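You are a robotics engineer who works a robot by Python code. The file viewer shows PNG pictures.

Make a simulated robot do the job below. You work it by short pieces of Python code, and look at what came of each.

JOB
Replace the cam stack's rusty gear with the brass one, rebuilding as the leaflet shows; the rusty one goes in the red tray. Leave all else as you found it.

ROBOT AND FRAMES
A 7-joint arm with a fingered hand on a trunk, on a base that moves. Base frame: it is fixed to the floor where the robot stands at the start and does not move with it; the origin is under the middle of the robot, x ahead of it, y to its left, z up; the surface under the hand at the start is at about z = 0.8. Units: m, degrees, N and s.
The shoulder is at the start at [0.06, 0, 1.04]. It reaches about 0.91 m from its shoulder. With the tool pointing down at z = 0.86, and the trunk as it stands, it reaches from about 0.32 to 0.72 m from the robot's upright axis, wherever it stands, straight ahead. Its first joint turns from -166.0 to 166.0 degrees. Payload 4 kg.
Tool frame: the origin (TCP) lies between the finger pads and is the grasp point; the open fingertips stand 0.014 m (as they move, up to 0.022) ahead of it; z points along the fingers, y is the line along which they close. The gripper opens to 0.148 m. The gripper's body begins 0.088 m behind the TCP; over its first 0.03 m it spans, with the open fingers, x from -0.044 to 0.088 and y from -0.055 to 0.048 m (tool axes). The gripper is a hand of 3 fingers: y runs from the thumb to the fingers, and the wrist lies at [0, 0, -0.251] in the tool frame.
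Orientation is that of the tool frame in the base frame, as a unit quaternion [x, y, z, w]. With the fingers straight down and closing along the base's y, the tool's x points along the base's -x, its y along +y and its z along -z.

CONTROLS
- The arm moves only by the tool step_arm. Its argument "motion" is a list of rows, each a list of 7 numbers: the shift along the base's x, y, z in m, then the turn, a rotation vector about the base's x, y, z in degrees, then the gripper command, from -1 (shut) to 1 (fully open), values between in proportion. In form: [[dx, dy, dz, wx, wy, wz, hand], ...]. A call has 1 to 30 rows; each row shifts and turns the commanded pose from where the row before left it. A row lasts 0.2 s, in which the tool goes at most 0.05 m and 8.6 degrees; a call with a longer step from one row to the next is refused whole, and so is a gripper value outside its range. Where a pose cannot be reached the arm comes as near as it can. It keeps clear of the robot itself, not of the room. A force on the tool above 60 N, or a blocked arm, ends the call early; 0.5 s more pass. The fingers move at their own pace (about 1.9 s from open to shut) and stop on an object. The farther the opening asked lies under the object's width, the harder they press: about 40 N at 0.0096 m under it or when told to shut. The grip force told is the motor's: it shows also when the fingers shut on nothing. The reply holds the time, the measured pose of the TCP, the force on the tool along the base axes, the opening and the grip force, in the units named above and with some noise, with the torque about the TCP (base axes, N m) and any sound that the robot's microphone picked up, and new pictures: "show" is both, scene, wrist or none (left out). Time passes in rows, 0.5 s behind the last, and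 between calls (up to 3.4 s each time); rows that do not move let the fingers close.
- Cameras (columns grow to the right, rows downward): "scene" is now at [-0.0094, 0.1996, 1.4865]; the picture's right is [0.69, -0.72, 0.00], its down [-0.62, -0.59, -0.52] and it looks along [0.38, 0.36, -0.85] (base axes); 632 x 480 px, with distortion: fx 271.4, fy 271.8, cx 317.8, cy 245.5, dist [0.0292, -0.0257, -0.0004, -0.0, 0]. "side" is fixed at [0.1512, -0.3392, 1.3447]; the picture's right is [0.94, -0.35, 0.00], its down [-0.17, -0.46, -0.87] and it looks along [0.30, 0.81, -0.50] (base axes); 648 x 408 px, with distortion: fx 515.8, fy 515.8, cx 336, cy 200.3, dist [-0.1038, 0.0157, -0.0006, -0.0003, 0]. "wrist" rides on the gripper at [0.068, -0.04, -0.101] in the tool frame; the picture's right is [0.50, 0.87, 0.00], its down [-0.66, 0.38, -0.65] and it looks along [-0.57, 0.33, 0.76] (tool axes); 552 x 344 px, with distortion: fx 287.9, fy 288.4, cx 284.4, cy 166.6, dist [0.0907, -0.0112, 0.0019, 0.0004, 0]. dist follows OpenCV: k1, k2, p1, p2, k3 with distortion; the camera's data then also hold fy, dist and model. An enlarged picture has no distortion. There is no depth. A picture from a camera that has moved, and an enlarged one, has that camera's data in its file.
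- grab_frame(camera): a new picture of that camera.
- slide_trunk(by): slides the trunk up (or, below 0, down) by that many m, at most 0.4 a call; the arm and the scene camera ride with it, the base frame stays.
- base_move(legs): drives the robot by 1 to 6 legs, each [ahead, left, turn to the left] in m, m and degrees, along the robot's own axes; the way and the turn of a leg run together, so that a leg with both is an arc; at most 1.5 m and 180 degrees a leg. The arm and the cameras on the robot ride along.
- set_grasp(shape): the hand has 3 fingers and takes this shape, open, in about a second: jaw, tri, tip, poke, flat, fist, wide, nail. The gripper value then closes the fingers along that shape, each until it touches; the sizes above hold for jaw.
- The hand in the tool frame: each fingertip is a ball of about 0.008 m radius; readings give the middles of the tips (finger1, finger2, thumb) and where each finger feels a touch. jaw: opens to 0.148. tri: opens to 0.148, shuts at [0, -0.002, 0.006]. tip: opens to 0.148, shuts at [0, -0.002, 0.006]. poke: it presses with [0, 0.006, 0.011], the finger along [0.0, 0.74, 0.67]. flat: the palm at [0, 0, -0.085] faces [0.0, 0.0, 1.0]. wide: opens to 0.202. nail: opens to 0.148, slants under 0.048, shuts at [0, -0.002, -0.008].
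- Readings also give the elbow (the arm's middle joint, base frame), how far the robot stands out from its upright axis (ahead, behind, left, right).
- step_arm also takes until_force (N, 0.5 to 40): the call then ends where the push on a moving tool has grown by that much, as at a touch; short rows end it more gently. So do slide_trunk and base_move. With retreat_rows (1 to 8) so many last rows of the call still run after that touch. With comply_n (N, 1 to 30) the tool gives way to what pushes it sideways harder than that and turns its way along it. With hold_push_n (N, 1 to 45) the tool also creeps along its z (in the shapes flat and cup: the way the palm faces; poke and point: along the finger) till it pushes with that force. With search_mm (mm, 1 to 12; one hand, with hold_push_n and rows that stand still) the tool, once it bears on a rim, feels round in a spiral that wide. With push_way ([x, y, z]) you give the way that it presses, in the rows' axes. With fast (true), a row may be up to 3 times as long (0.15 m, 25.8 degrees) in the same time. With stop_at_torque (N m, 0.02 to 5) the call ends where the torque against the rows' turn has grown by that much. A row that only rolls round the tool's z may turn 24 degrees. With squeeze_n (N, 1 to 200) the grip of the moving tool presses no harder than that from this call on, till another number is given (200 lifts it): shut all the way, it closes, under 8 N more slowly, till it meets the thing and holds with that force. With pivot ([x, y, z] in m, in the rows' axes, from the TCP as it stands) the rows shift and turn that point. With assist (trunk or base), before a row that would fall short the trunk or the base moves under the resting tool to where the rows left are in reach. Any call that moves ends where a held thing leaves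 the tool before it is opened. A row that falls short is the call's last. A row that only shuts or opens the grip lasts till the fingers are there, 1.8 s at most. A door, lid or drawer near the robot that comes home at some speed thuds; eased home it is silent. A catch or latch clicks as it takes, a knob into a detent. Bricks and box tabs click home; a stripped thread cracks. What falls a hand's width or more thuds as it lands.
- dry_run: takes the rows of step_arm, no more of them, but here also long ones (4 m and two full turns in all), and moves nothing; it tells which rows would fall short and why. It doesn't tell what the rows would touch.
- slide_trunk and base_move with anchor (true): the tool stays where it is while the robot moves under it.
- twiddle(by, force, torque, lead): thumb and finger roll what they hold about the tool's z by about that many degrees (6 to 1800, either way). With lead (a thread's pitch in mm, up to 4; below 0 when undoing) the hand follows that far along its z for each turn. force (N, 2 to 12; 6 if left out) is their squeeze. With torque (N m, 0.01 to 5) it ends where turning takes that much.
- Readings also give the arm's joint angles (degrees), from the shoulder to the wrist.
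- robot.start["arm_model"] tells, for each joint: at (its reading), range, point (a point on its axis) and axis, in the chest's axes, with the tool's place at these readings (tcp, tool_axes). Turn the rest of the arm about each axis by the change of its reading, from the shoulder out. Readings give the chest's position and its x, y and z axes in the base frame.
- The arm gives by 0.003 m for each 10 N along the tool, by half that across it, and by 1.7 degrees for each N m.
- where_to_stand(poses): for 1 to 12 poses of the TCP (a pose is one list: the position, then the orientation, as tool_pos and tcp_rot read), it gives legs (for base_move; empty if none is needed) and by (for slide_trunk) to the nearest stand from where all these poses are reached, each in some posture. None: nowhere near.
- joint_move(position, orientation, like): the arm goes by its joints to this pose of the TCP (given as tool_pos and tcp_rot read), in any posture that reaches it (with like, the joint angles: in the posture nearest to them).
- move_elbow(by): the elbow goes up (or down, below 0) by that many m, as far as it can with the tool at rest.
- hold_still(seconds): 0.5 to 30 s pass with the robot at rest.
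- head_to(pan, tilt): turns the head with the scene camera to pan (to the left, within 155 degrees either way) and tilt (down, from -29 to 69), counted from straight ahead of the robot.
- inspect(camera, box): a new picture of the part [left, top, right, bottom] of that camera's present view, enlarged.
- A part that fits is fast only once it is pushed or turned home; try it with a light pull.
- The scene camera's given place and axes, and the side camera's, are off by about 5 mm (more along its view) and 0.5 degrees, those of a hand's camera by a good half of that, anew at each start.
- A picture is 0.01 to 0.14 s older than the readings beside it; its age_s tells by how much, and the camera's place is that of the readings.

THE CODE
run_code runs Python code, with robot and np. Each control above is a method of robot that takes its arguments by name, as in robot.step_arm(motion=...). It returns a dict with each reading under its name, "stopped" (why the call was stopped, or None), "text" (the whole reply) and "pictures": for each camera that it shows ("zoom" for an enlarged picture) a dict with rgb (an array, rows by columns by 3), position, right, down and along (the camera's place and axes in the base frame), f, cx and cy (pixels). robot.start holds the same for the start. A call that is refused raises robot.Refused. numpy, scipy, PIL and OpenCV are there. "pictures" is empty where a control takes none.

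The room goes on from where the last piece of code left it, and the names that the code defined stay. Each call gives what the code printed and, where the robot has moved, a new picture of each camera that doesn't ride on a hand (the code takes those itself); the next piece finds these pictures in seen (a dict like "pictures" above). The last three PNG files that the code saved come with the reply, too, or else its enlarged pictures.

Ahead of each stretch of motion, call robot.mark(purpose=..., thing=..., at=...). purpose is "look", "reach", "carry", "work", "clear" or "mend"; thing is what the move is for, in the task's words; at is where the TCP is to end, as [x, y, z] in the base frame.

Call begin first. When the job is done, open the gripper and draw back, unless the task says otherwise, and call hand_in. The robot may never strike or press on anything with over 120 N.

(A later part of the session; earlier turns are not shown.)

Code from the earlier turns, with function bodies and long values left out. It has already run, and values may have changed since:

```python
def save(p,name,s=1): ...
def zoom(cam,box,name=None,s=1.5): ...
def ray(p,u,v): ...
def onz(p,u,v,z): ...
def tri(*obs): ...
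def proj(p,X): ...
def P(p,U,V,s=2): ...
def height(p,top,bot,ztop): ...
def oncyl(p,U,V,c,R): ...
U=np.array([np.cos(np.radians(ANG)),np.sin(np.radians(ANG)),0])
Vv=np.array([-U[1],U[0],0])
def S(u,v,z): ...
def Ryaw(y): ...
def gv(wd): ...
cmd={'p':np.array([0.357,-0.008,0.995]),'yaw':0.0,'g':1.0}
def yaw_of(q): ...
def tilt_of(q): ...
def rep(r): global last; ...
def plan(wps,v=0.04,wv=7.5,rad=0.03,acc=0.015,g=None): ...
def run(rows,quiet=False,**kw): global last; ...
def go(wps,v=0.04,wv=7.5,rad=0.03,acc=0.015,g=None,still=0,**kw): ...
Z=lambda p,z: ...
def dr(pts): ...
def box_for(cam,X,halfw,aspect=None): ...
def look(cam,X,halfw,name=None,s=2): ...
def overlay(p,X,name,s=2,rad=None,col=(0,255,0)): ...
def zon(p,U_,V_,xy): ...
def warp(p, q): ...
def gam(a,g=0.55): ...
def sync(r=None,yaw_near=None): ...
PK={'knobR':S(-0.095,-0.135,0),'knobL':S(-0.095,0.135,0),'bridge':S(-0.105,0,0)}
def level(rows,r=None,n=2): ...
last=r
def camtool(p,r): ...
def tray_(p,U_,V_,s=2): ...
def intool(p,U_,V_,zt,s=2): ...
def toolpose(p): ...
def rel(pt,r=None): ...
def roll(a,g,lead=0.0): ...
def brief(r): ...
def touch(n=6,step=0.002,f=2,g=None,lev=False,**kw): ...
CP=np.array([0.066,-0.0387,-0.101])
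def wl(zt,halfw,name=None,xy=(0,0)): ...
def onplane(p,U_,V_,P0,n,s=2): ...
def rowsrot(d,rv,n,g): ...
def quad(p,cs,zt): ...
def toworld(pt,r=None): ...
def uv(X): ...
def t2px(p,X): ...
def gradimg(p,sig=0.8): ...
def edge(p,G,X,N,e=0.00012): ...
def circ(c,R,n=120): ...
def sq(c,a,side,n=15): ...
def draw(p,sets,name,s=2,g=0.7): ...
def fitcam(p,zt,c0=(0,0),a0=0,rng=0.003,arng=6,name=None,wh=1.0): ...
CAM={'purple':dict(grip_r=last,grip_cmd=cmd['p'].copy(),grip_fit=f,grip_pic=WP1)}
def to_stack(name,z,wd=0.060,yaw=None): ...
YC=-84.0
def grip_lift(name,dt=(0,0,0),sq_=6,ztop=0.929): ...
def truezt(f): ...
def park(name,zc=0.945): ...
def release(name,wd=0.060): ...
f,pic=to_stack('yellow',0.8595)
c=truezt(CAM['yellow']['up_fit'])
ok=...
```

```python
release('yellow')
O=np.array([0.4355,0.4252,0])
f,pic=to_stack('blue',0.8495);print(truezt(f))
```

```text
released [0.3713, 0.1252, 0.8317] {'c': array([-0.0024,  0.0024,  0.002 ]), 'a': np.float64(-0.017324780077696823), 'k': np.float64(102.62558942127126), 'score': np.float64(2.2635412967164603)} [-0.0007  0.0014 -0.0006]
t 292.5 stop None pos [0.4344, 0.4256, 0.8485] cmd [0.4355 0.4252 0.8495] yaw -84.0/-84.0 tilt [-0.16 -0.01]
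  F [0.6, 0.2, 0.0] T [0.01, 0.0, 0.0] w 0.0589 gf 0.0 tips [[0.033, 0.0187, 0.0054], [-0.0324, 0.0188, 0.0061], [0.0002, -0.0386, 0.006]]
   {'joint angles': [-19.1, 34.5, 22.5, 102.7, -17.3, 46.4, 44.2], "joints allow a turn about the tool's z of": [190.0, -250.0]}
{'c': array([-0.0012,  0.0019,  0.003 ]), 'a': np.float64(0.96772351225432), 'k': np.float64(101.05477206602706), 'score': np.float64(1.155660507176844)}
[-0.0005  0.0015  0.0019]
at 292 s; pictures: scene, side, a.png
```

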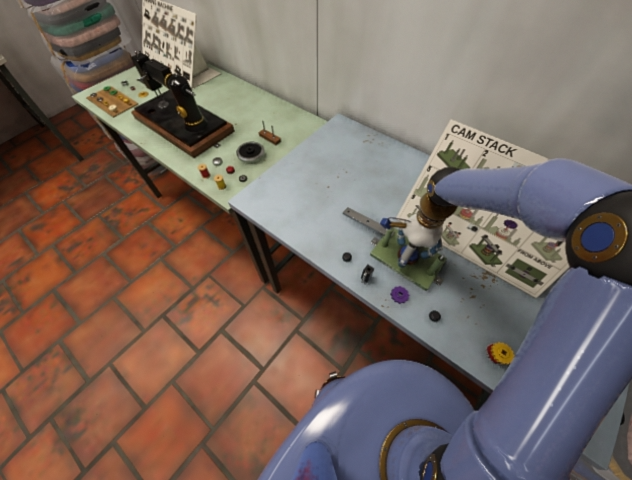

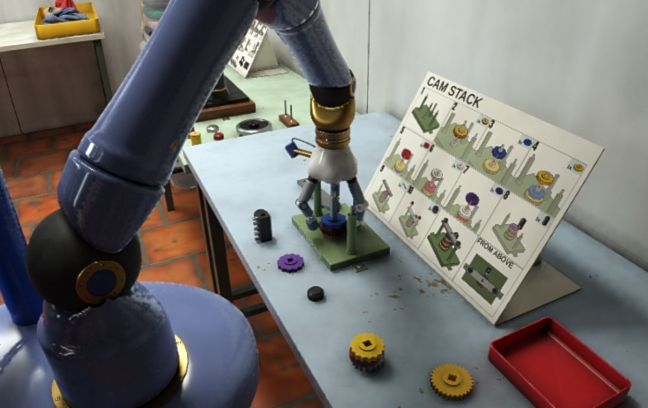

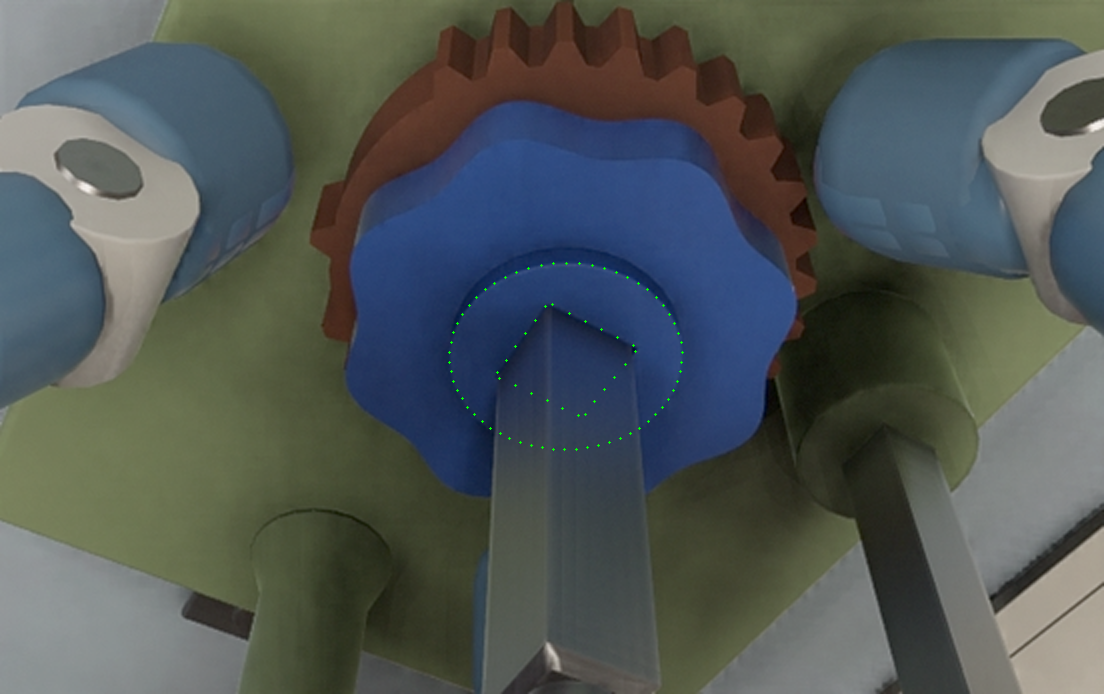

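```python
PK['blue']=Z((CAM['yellow']['pos']+CAM['red']['pos'])/2,0.845)
grip_lift('blue',(-0.0003,0.0008,0.0))
c=truezt(CAM['blue']['up_fit']);print(c)
if c[2]<0.0025 and CAM['blue']['up_fit']['score']>1:
    ok=park('blue');print(ok);look('side',Z(PK['blue'],0.83),45,'b.png')
```

```text
t 294.0 stop None pos [0.4335, 0.425, 0.8501] cmd [0.4363 0.425  0.8495] yaw -84.0/-84.0 tilt [-0.16 -0.01]
  F [-1.6, 0.7, -0.6] T [-0.02, 0.05, 0.03] w 0.0413 gf 6.4 tips [[0.0265, 0.0145, 0.0056], [-0.0247, 0.0146, 0.0047], [-0.0003, -0.0276, 0.0056]]
   {'mean force': [-0.93, 0.26, 0.34], 'touch': [[0.0219, 0.0131, 0.0066], [-0.0198, 0.012, 0.0052], [0.0005, -0.0219, 0.0059]], 'joint angles': [-19.0, 34.4, 22.6, 102.7, -17.2, 46.5, 44.0], "joints allow a turn about the tool's z of": [190.0, -250.0]}
gripped {'c': array([-0.    ,  0.0012,  0.002 ]), 'a': np.float64(0.688746348800322), 'k': np.float64(99.70628316010591), 'score': np.float64(1.1672957706878746)}
t 297.9 stop None pos [0.435, 0.4243, 0.9323] cmd [0.4363 0.425  0.9325] yaw -84.0/-84.0 tilt [-0.16 -0.01]
  F [0.7, -0.2, -1.1] T [0.01, 0.02, 0.02] w 0.0412 gf 6.1 tips [[0.0265, 0.0145, 0.0056], [-0.0247, 0.0146, 0.0047], [-0.0003, -0.0276, 0.0056]]
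   {'touch': [[0.0215, 0.0127, 0.0051], [-0.0205, 0.0125, 0.0053], [0.0012, -0.0217, 0.0065]], 'joint angles': [-15.8, 27.1, 26.5, 98.1, -13.7, 58.2, 41.2], "joints allow a turn about the tool's z of": [190.0, -250.0]}
up {'c': array([-0.0001,  0.0016,  0.002 ]), 'a': np.float64(0.37484291293995664), 'k': np.float64(100.24249006021131), 'score': np.float64(2.005211730946817)}
[0.0001 0.0015 0.0018]
t 301.2 stop None pos [0.3728, 0.1248, 0.8492] cmd [0.3711 0.1255 0.85  ] yaw -84.0/-84.0 tilt [-0.16 -0.01]
  F [0.0, 0.1, -0.2] T [0.01, -0.01, -0.02] w 0.0405 gf 6.3 tips [[0.0265, 0.0145, 0.0056], [-0.026, 0.015, 0.005], [0.0002, -0.0269, 0.0059]]
   {'touch': [[0.0219, 0.0126, 0.0063], [-0.0199, 0.0139, 0.005], [0.0, -0.0212, 0.0061]], 'joint angles': [15.1, 13.8, 11.6, 134.9, -5.2, 31.9, -5.4], "joints allow a turn about the tool's z of": [240.0, -220.0]}
t 302.6 stop stopped in row 5: the force on the tool changed by as much as was asked; the commanded pose now lies on the row's line, as far along as the tool got pos [0.3717, 0.1256, 0.8454] cmd [0.3711 0.1255 0.838 ] yaw -84.0/-84.0 tilt [-0.16 -0.01]
  F [0.4, -0.3, -0.1] T [0.02, 0.02, 0.0] w 0.0405 gf 6.1 tips [[0.0265, 0.0145, 0.0056], [-0.026, 0.015, 0.005], [0.0002, -0.0269, 0.0059]]
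   {'touch': [[0.02, 0.0124, 0.0059], [-0.0197, 0.0129, 0.0057], [-0.0003, -0.0207, 0.0066]], 'joint angles': [14.9, 14.6, 11.4, 135.1, -5.6, 30.8, -5.1], "joints allow a turn about the tool's z of": [240.0, -220.0], 'stopped in row 5': "the force on the tool changed by as much as was asked; the commanded pose now lies on the row's line, as far along as the tool got"}
{'c': array([-0.0007,  0.0022,  0.002 ]), 'a': np.float64(1.3429008374181293), 'k': np.float64(100.23389408468233), 'score': np.float64(2.1261153836630604)}
True
at 303 s; pictures: scene, side, a.png, b.png
```

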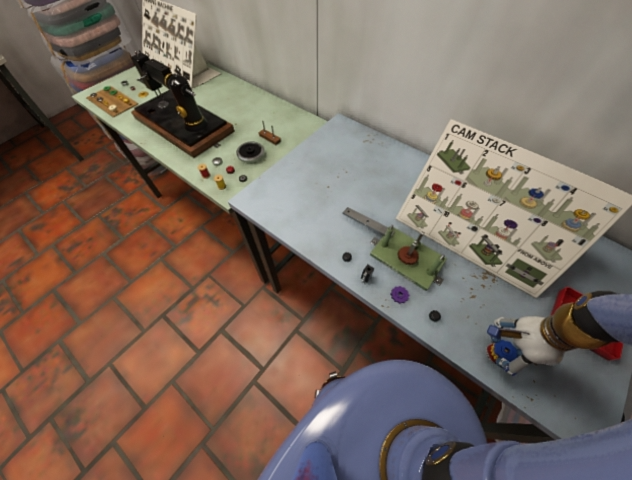

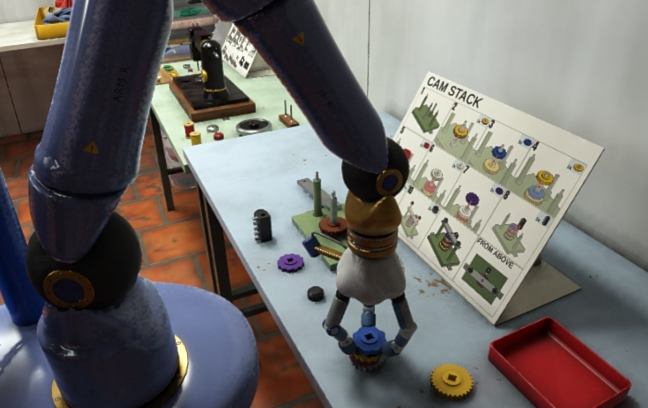

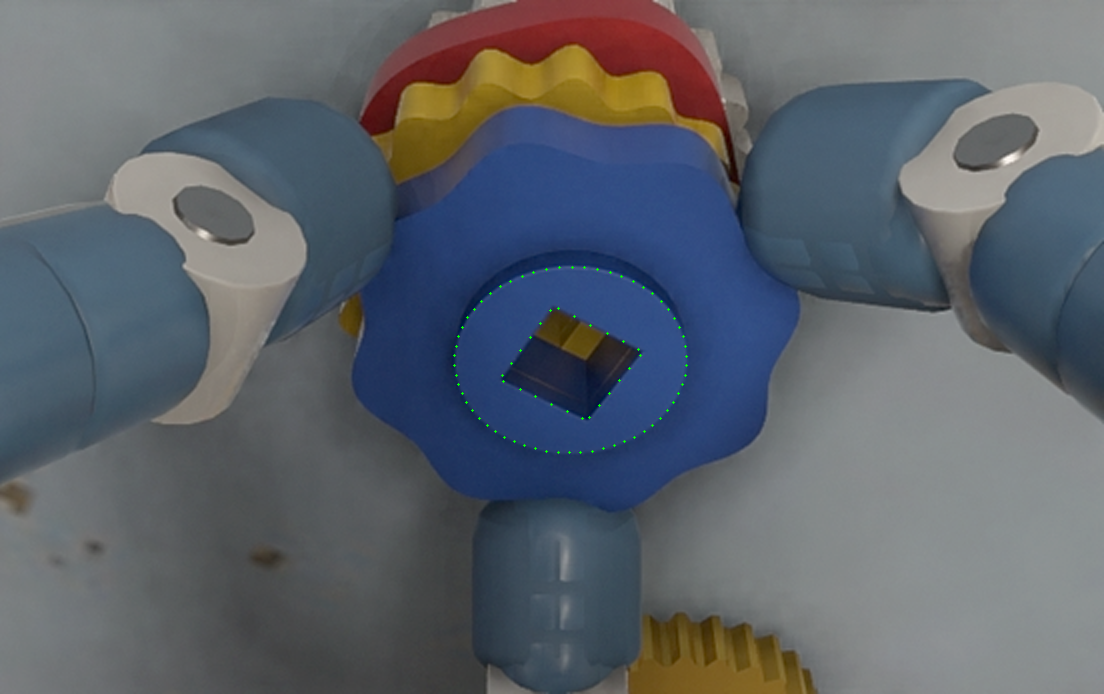

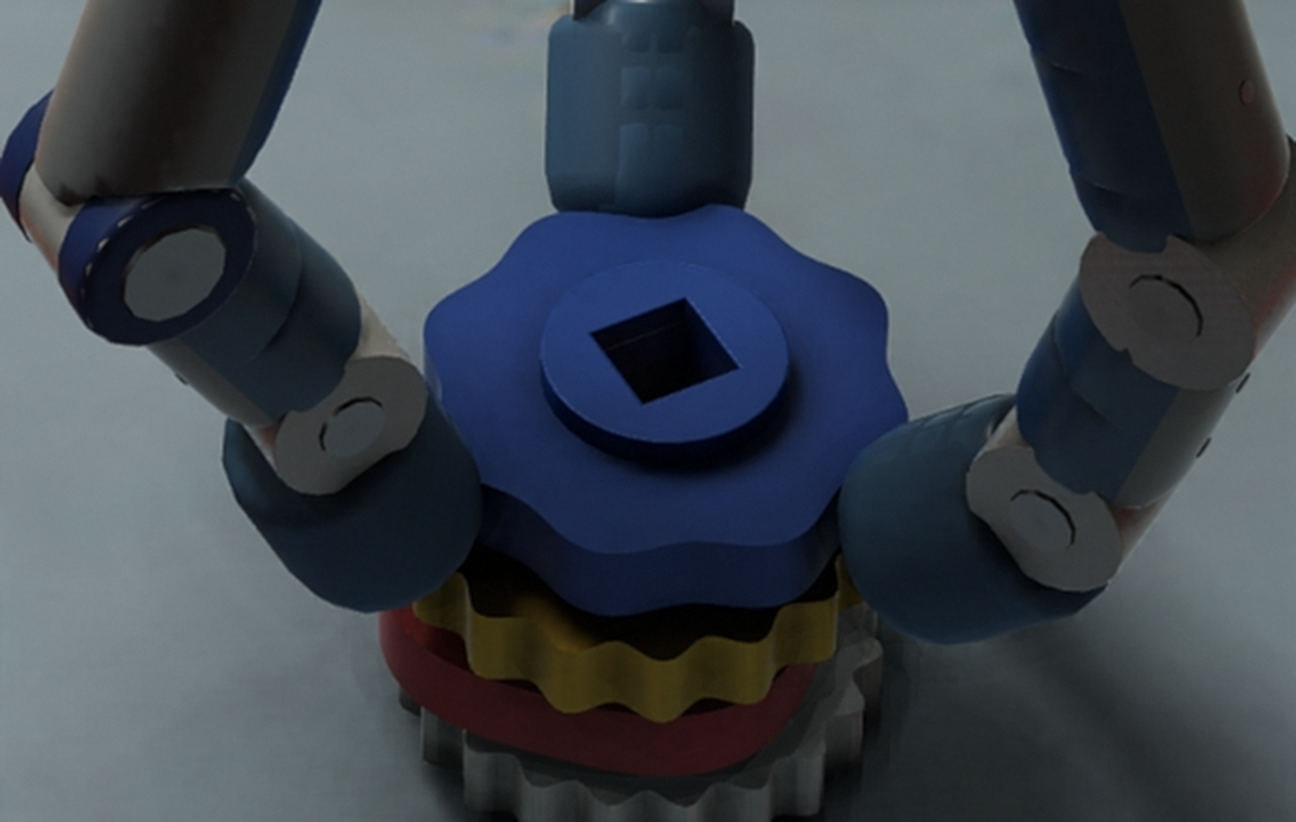

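```python
release('blue')
O=np.array([0.4357,0.4252,0])
f,pic=to_stack('rusty',0.8372,wd=0.068);print(truezt(f))
look('side',S(0,0,0.86),55,'b.png');
```

```text
released [0.3718, 0.1256, 0.8453] {'c': array([-0.0007,  0.0022,  0.002 ]), 'a': np.float64(1.476044182202771), 'k': np.float64(99.90660372863542), 'score': np.float64(2.097246931315907)} [-0.0007  0.0023  0.0021]
t 307.6 stop None pos [0.4365, 0.4268, 0.8379] cmd [0.4357 0.4252 0.8372] yaw -84.0/-84.0 tilt [-0.16 -0.01]
  F [0.4, -0.5, -0.1] T [-0.04, 0.01, -0.03] w 0.0673 gf 0.0 tips [[0.0368, 0.0205, 0.005], [-0.0362, 0.0207, 0.0057], [0.0001, -0.041, 0.0062]]
   {'joint angles': [-20.2, 35.7, 21.0, 102.5, -17.0, 45.1, 43.8], "joints allow a turn about the tool's z of": [190.0, -250.0]}
{'c': array([-0.0013, -0.0004,  0.003 ]), 'a': np.float64(1.1494920313640586), 'k': np.float64(100.33342657151334), 'score': np.float64(1.191766256359033)}
[-0.0011 -0.0005  0.0027]
at 308 s; pictures: scene, side, a.png, b.png
```

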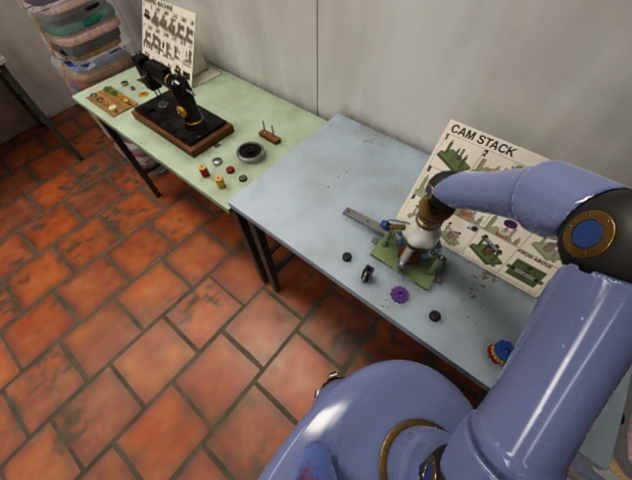

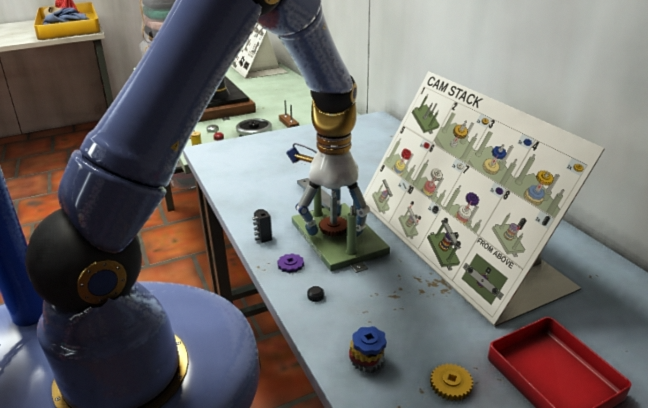

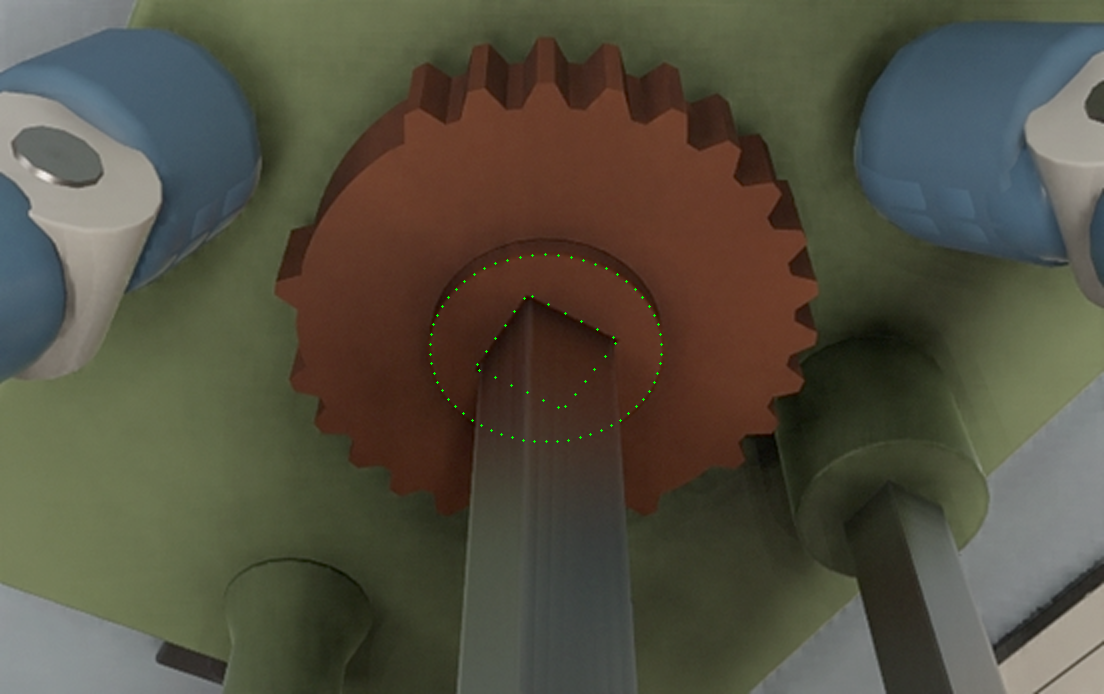

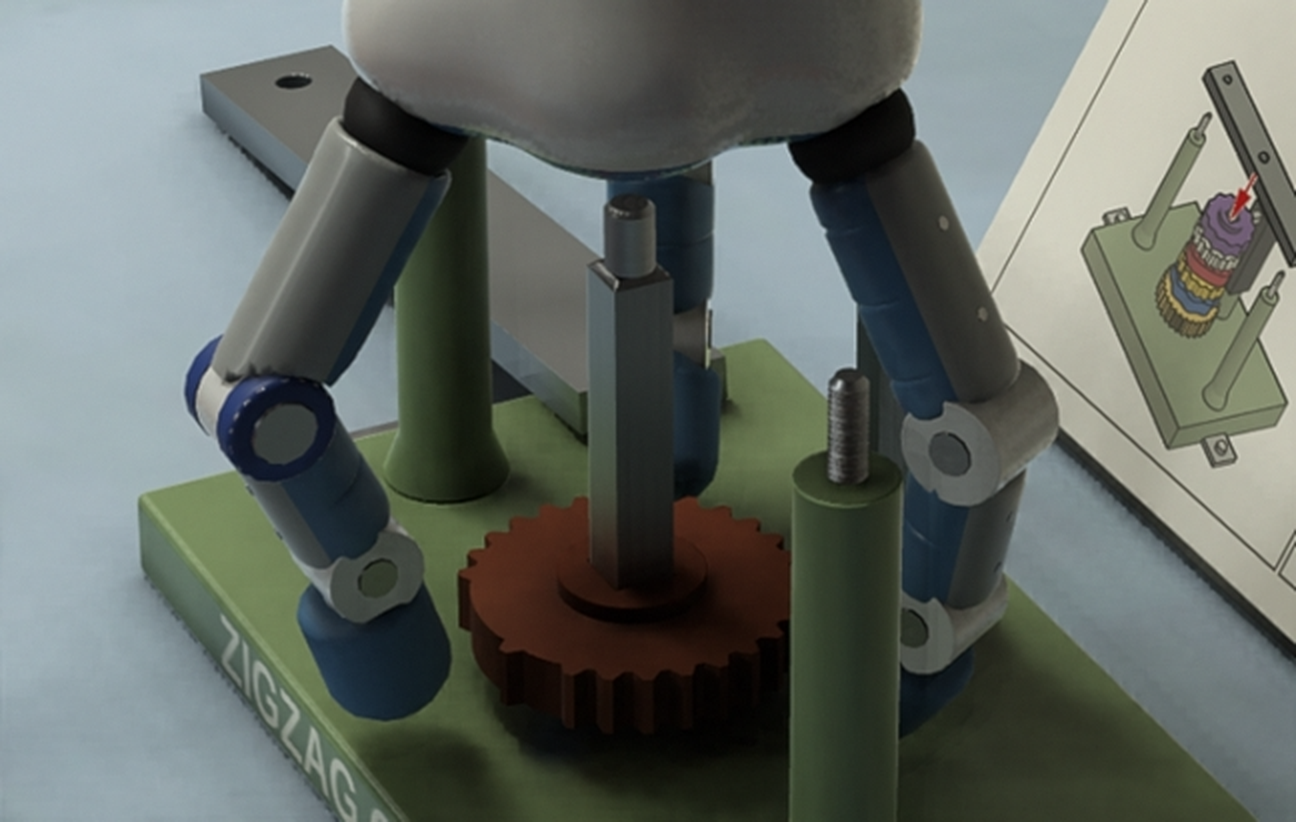

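```python
Dq=look('side',S(0,0,0.86),55,None)
off=np.array([0.0032,-0.0002,0.0044])   # arm frame minus side-camera frame near the stack
tp=np.array(last['tool_pos'])-off
for nm,q,lat in [('distal pin',(378,577),-0.009),('mid pin',(283,432),-0.011),('pad outer top',(298,610),0.0),('pad outer low',(325,695),0.0),('distal joint outer',(313,575),0.004),('knuckle outer',(186,385),0.010)]:
    X=onplane(Dq,*q,tp+lat*Vv,Vv);print(nm,'r %.4f zt %.4f'%(-(X-tp)@U,tp[2]-X[2]))
DT=zoom('side',[470,295,648,408],'a.png',2)
```

```text
distal pin r 0.0480 zt -0.0145
mid pin r 0.0637 zt -0.0458
pad outer top r 0.0578 zt -0.0061
pad outer low r 0.0538 zt 0.0108
distal joint outer r 0.0535 zt -0.0091
knuckle outer r 0.0709 zt -0.0448
at 308 s; pictures: a.png
```

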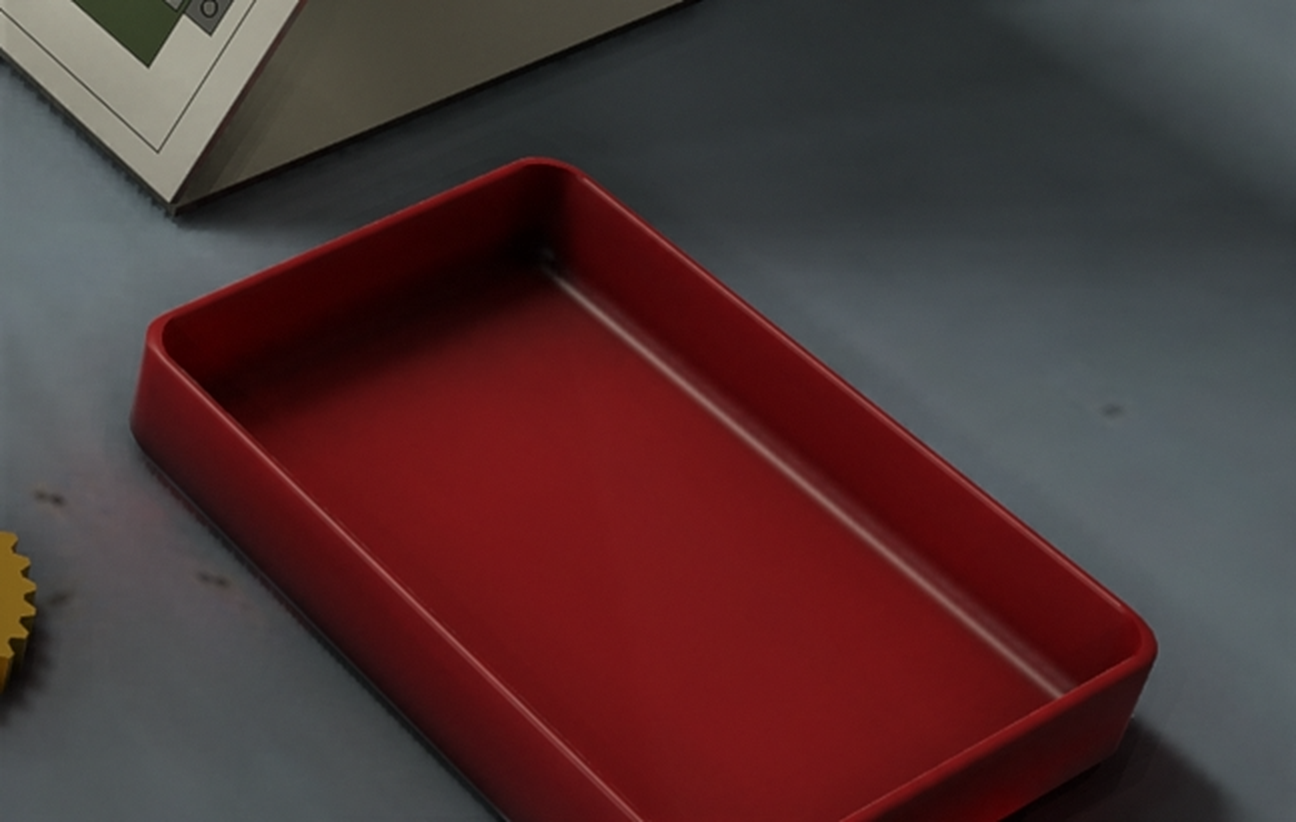

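```python
b=onz(*P(DT,131,432),0.7975);X,e=zon(DT,147,335,b);print('rim',X,e)
zr=X[2]
for nm,qs in [('front inner',[(215,395),(400,590),(640,815)]),('back inner',[(620,212),(900,435),(1100,598)]),('left inner',[(230,297),(480,182)]),('right inner',[(1060,697),(850,815)])]:
    print(nm,[uv(onz(*P(DT,*q),zr)+off)[:2] for q in qs])
PK['rusty']=np.array([0.6,0.0,0.82])
grip_lift('rusty',(-0.001,-0.0003,-0.0018),sq_=10,ztop=0.931)
print(truezt(CAM['rusty']['up_fit']))
```

```text
rim [0.5293 0.0631 0.8252] 0.0007970365079683751
front inner [array([ 0.0612, -0.389 ]), array([ 0.0587, -0.4422]), array([ 0.0604, -0.4979])]
back inner [array([ 0.1755, -0.3875]), array([ 0.1763, -0.4575]), array([ 0.1759, -0.5021])]
left inner [array([ 0.0828, -0.3695]), array([ 0.1554, -0.3673])]
right inner [array([ 0.1492, -0.5139]), array([ 0.0937, -0.5144])]
t 309.2 stop None pos [0.4358, 0.425, 0.8365] cmd [0.4355 0.4242 0.8354] yaw -84.0/-84.0 tilt [-0.16 -0.01]
  F [0.3, 1.1, 0.3] T [0.04, -0.01, -0.01] w 0.0516 gf 10.5 tips [[0.028, 0.0163, 0.006], [-0.0281, 0.0168, 0.0051], [0.0001, -0.0332, 0.0052]]
   {'mean force': [0.2, 0.39, 0.0], 'touch': [[0.0232, 0.014, 0.0054], [-0.0231, 0.0129, 0.0052], [0.0007, -0.0281, 0.0052]], 'joint angles': [-20.2, 35.8, 20.9, 102.8, -17.1, 44.6, 43.8], "joints allow a turn about the tool's z of": [190.0, -250.0]}
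gripped {'c': array([-0.0018,  0.0006,  0.002 ]), 'a': np.float64(1.711142524195651), 'k': np.float64(101.93546523038451), 'score': np.float64(1.239892764816852)}
t 313.7 stop None pos [0.4368, 0.4252, 0.9336] cmd [0.4355 0.4242 0.9334] yaw -84.0/-84.0 tilt [-0.16 -0.01]
  F [-0.7, 0.6, -1.6] T [-0.01, -0.01, 0.02] w 0.0505 gf 10.0 tips [[0.0282, 0.0154, 0.006], [-0.027, 0.0158, 0.0048], [0.0003, -0.0338, 0.006]]
   {'touch': [[0.0243, 0.013, 0.0065], [-0.0225, 0.0124, 0.0052], [0.001, -0.028, 0.0062]], 'joint angles': [-16.6, 26.7, 25.5, 98.1, -13.0, 58.3, 40.7], "joints allow a turn about the tool's z of": [190.0, -250.0]}
up {'c': array([-0.0011, -0.    ,  0.002 ]), 'a': np.float64(0.8420284084351062), 'k': np.float64(101.97394356847181), 'score': np.float64(1.7685089072938796)}
[ 0.0002 -0.0008  0.    ]
at 314 s; pictures: scene, side, a.png, b.png
```

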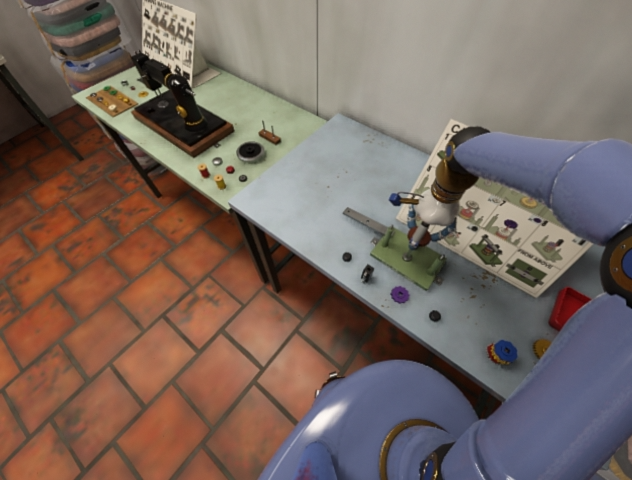

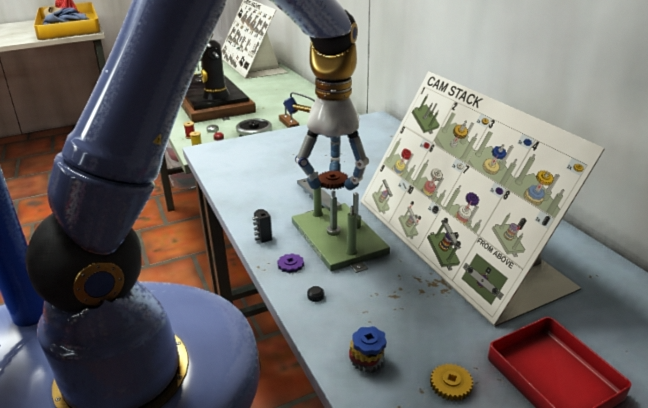

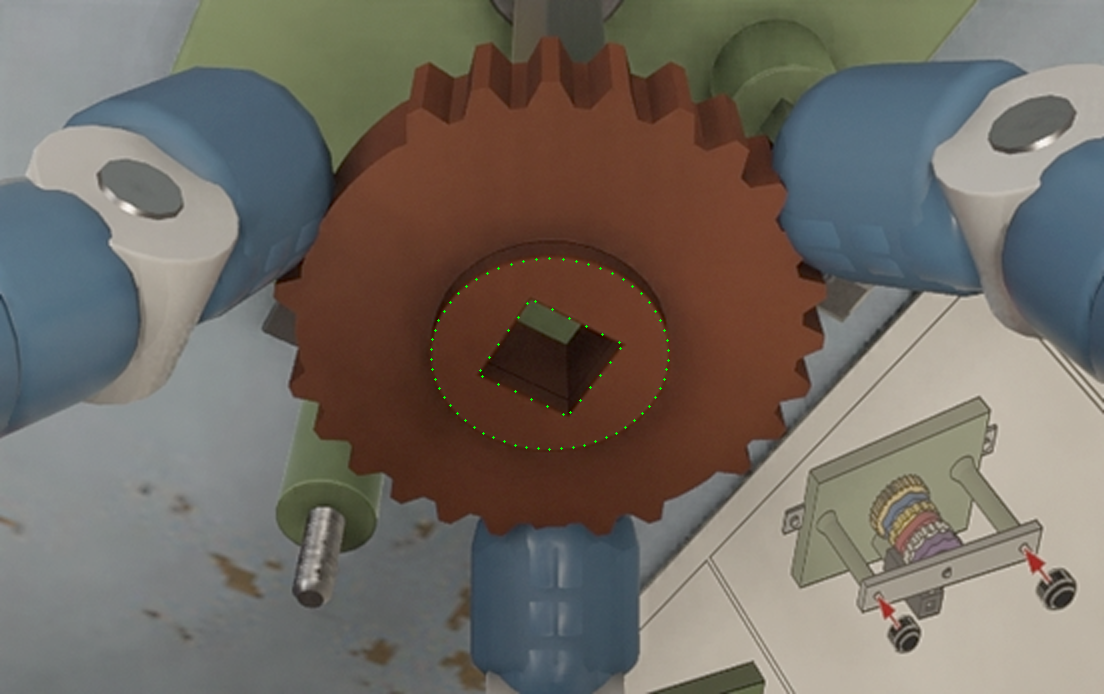

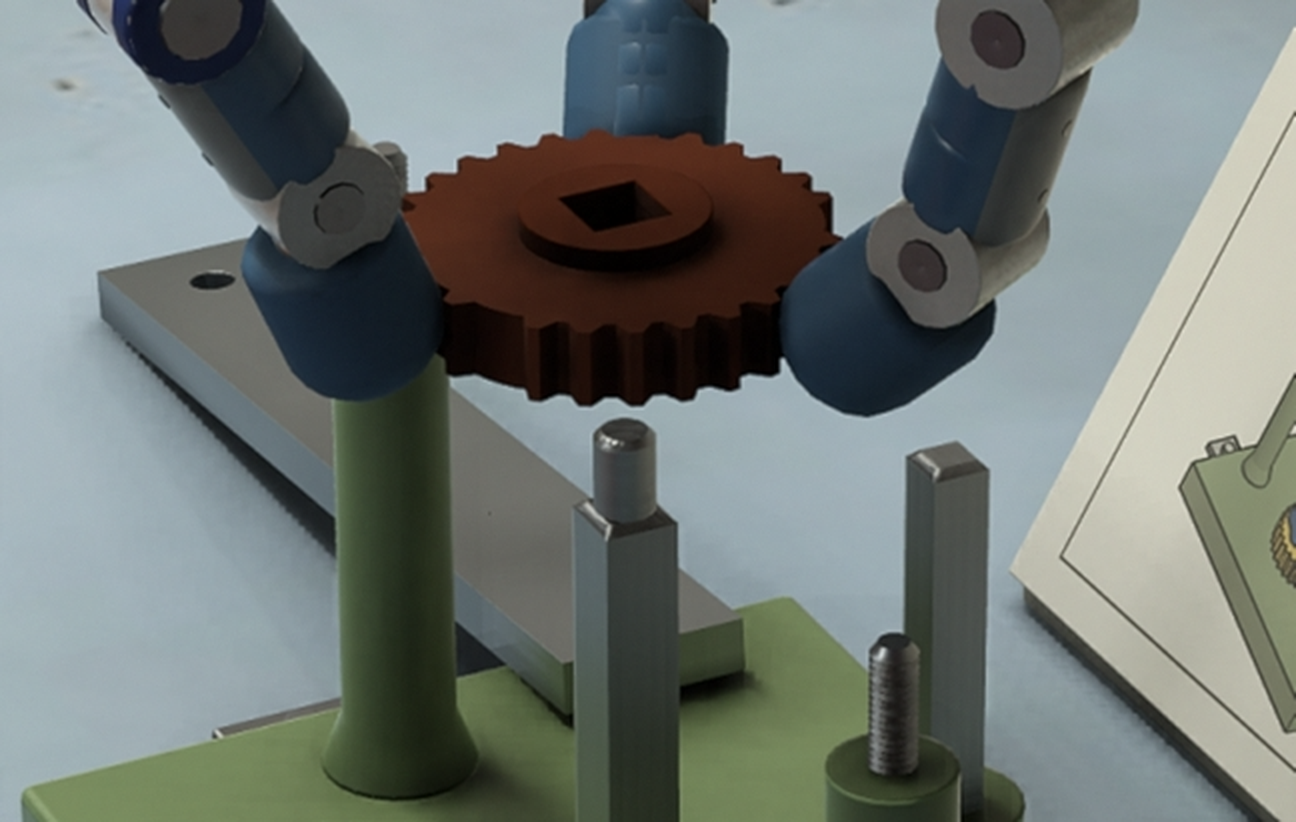

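```python
sync();p0=cmd['p'].copy();tg=S(0.128,-0.445,0.845)
robot.mark(purpose='carry',thing='rusty gear',at=[*map(float,Z(tg,0.819))])
r=go([(Z(p0,0.96),None),(S(0.04,-0.33,0.95),None),(Z(tg,0.92),None),(tg,None)],g=-1,rad=0.06,acc=0.01,v=0.04)
wl(0.02,270,'a.png');look('side',Z(tg,0.83),85,'b.png');
```

```text
t 317.6 stop None pos [0.6073, -0.0072, 0.8433] cmd [ 0.6077 -0.0047  0.845 ] yaw -84.0/-84.0 tilt [-0.16 -0.01]
  F [-0.5, 0.6, -1.3] T [0.03, 0.0, -0.01] w 0.0511 gf 10.0 tips [[0.0282, 0.0154, 0.006], [-0.0274, 0.0152, 0.0046], [0.0003, -0.0338, 0.006]]
   {'touch': [[0.0238, 0.0123, 0.0062], [-0.0234, 0.0119, 0.0053], [0.0011, -0.0298, 0.0057]], 'joint angles': [23.3, 49.1, 12.7, 73.6, -11.2, 58.7, -15.0], "joints allow a turn about the tool's z of": [220.0, -180.0]}
at 318 s; pictures: scene, side, a.png, b.png
```

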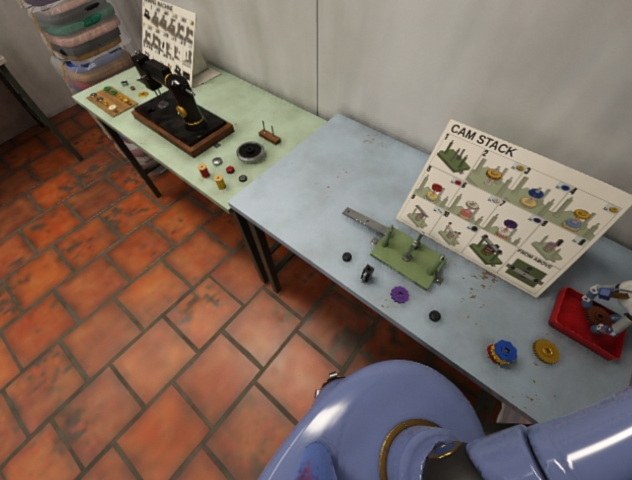

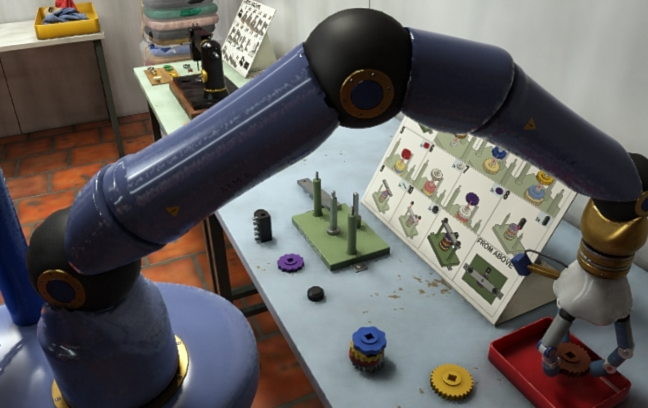

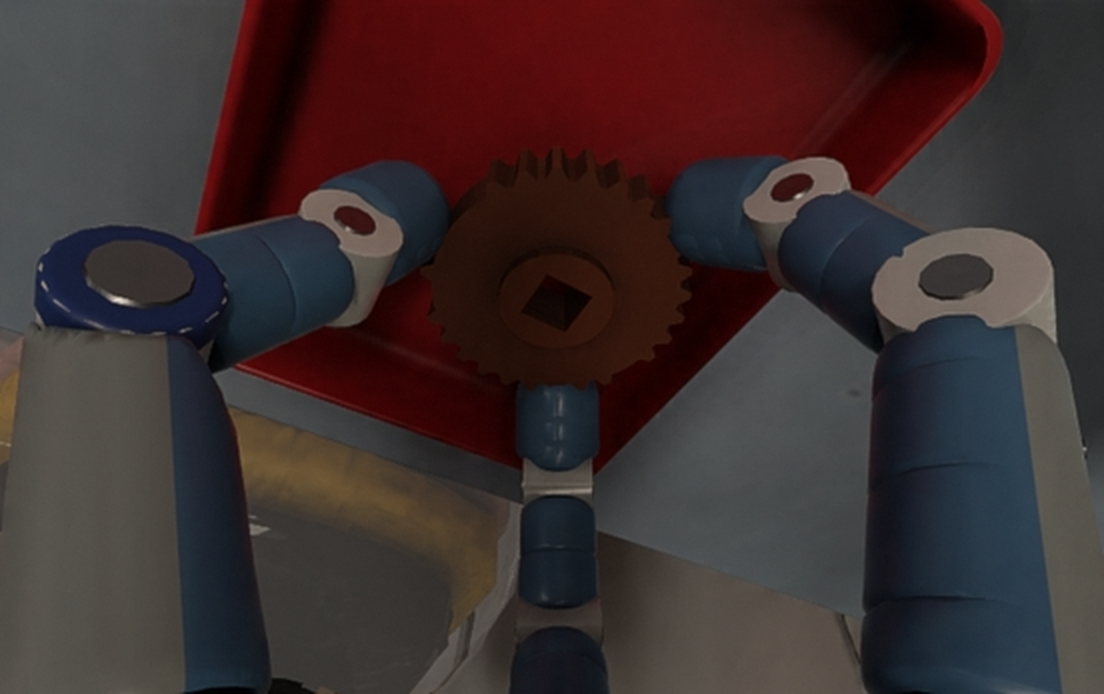

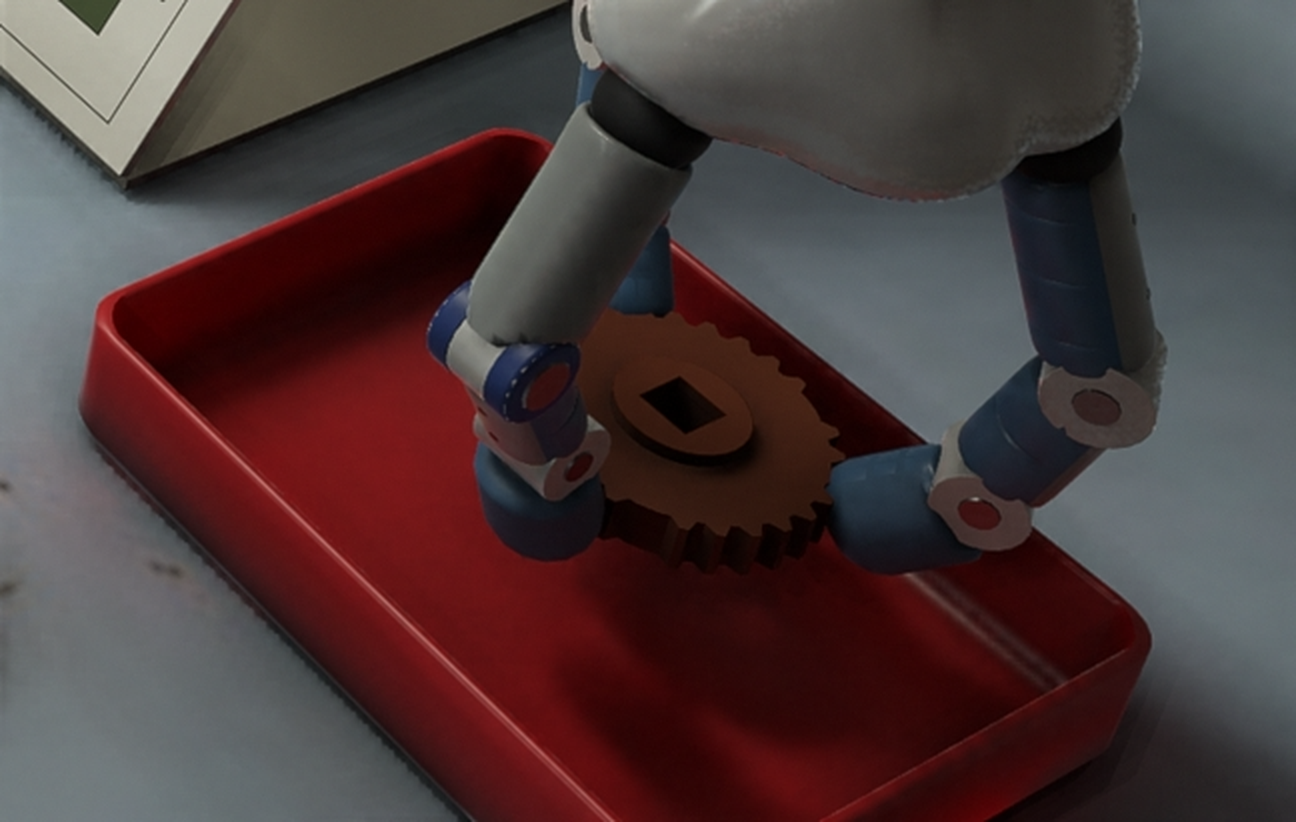

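```python
Wt=wl(0.02,270,None)
for nm,q in [('front',(196,235)),('front',(245,5)),('back',(880,192)),('back',(605,465)),('right',(240,372)),('right',(515,468))]: print(nm,intool(Wt,*q,0.0143))
fr=intool(Wt,196,235,0.0143)[1];bk=intool(Wt,880,192,0.0143)[1]
assert fr<-0.062 and bk>0.044
rows=[[0,0.001,-0.005,0,0,0,-1]]*3+[[0,0,-0.003,0,0,0,-1]]+[[0,0,-0.002,0,0,0,-1]]*6
r=run(rows,until_force=2.5)
look('side',Z(tg,0.82),85,'b.png');
```

```text
front [-0.032  -0.0721  0.0143]
front [ 0.019  -0.0723  0.0143]
back [0.0487 0.0476 0.0143]
back [-0.0541  0.0472  0.0143]
right [-0.0692 -0.0555  0.0143]
right [-0.0689  0.0245  0.0143]
t 320.1 stop stopped in row 10: the force on the tool changed by as much as was asked; the commanded pose now lies on the row's line, as far along as the tool got pos [0.6072, -0.004, 0.8188] cmd [ 0.6077 -0.0017  0.815 ] yaw -84.0/-84.0 tilt [-0.09  0.08]
  F [-0.4, -0.1, -1.1] T [0.0, 0.01, 0.02] w 0.0507 gf 10.8 tips [[0.0284, 0.0162, 0.0061], [-0.0274, 0.0152, 0.0046], [0.0003, -0.0338, 0.006]]
   {'touch': [[0.0252, 0.013, 0.0076], [-0.0231, 0.0119, 0.0047], [0.0013, -0.0293, 0.0058]], 'joint angles': [22.8, 51.1, 12.2, 74.3, -11.5, 55.9, -14.5], "joints allow a turn about the tool's z of": [220.0, -180.0], 'stopped in row 10': "the force on the tool changed by as much as was asked; the commanded pose now lies on the row's line, as far along as the tool got"}
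at 320 s; pictures: scene, side, b.png
```

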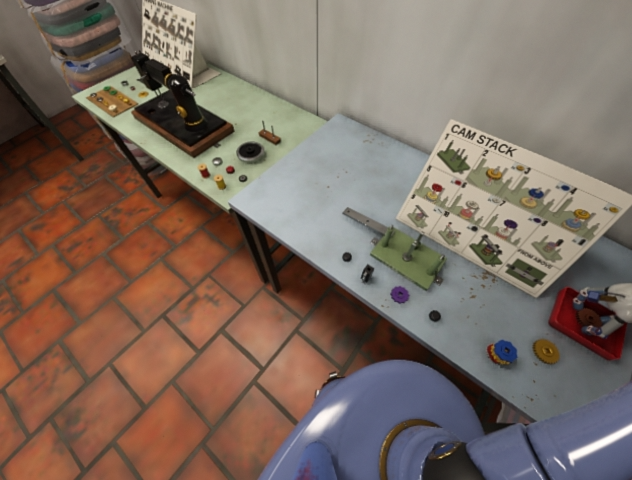

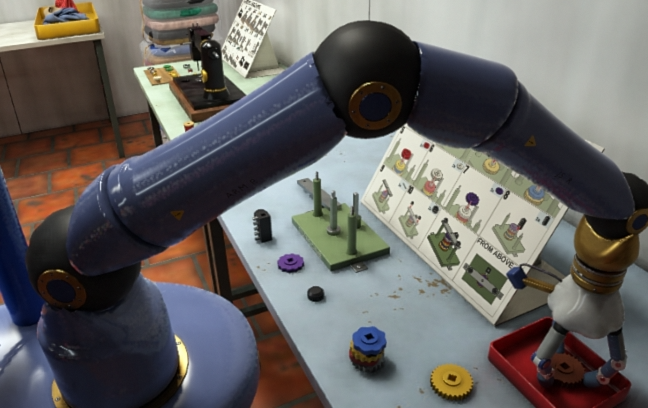

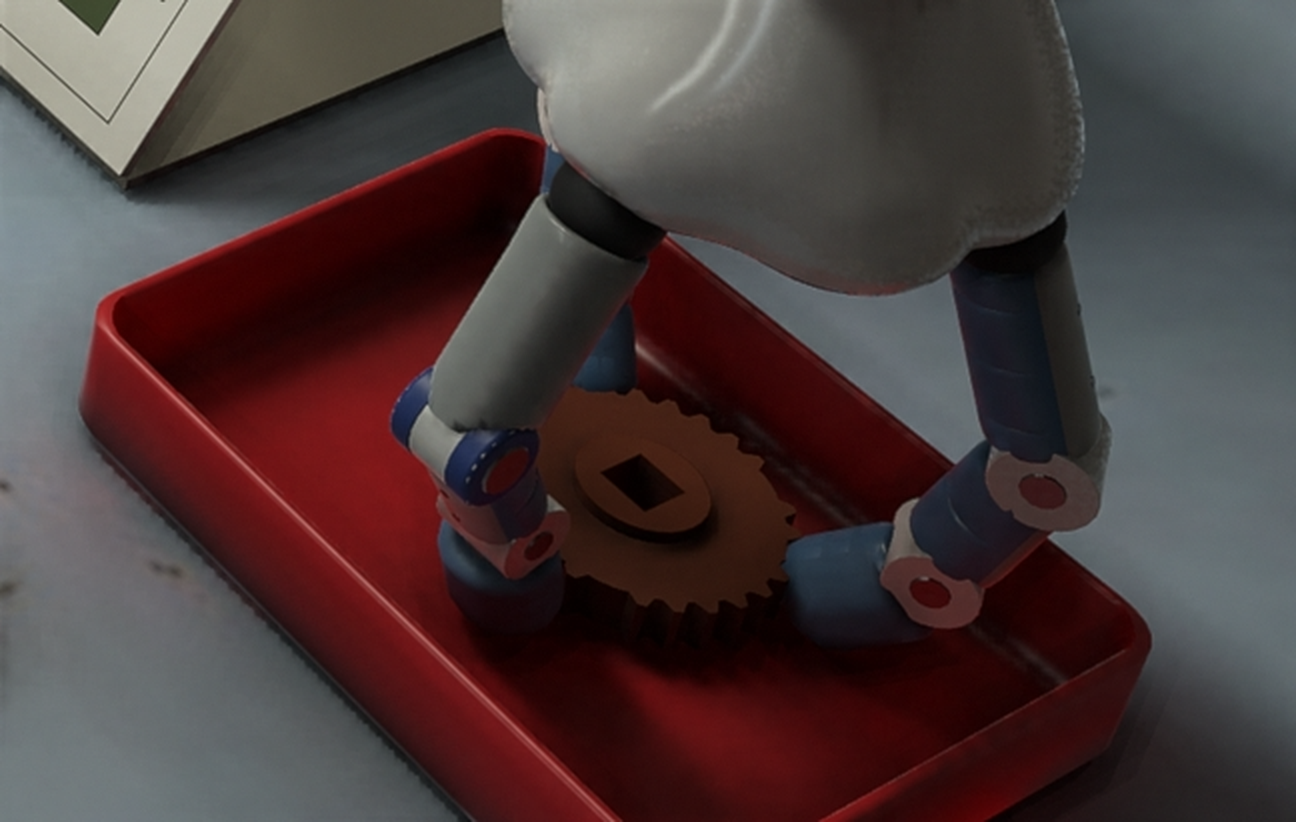

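```python
sync();p0=cmd['p'].copy()
robot.mark(purpose='clear',thing='rusty gear',at=[*map(float,p0[:2]),0.87])
run([[0,0,0,0,0,0,gv(0.064)]],quiet=True)
BG=np.array([0.4575,0.0438,0]);YB=YC+37.6
robot.mark(purpose='reach',thing='brass gear',at=[0.4575,0.0438,0.815])
r=go([(Z(p0,0.855),None,gv(0.064)),(Z(p0,0.88),None,gv(0.064)),(Z(BG,0.88),YB,gv(0.068)),(Z(BG,0.833),YB,gv(0.068))],rad=0.025,acc=0.012)
pic=wl(0.02,130,None);f=fitcam(pic,0.02,name='a.png',rng=0.004);print(f,truezt(f))
look('side',Z(tg,0.82),100,'b.png');
```

```text
t 324.0 stop None pos [0.4561, 0.0452, 0.8335] cmd [0.4575 0.0438 0.833 ] yaw -46.3/-46.4 tilt [-0.26 -0.02]
  F [0.2, -0.8, -0.4] T [-0.01, 0.01, 0.0] w 0.0675 gf 0.1 tips [[0.0368, 0.0205, 0.0052], [-0.0358, 0.0211, 0.0053], [-0.0002, -0.0421, 0.0068]]
   {'joint angles': [31.6, 29.0, 20.6, 115.7, -16.1, 38.2, -44.4], "joints allow a turn about the tool's z of": [280.0, -170.0]}
{'c': array([-0.0031,  0.0008,  0.02  ]), 'a': np.float64(1.1512967181493319), 'k': np.float64(99.60595526899642), 'score': np.float64(1.556045613868792)} [-0.0034  0.001   0.0205]
at 324 s; pictures: scene, side, a.png, b.png
```

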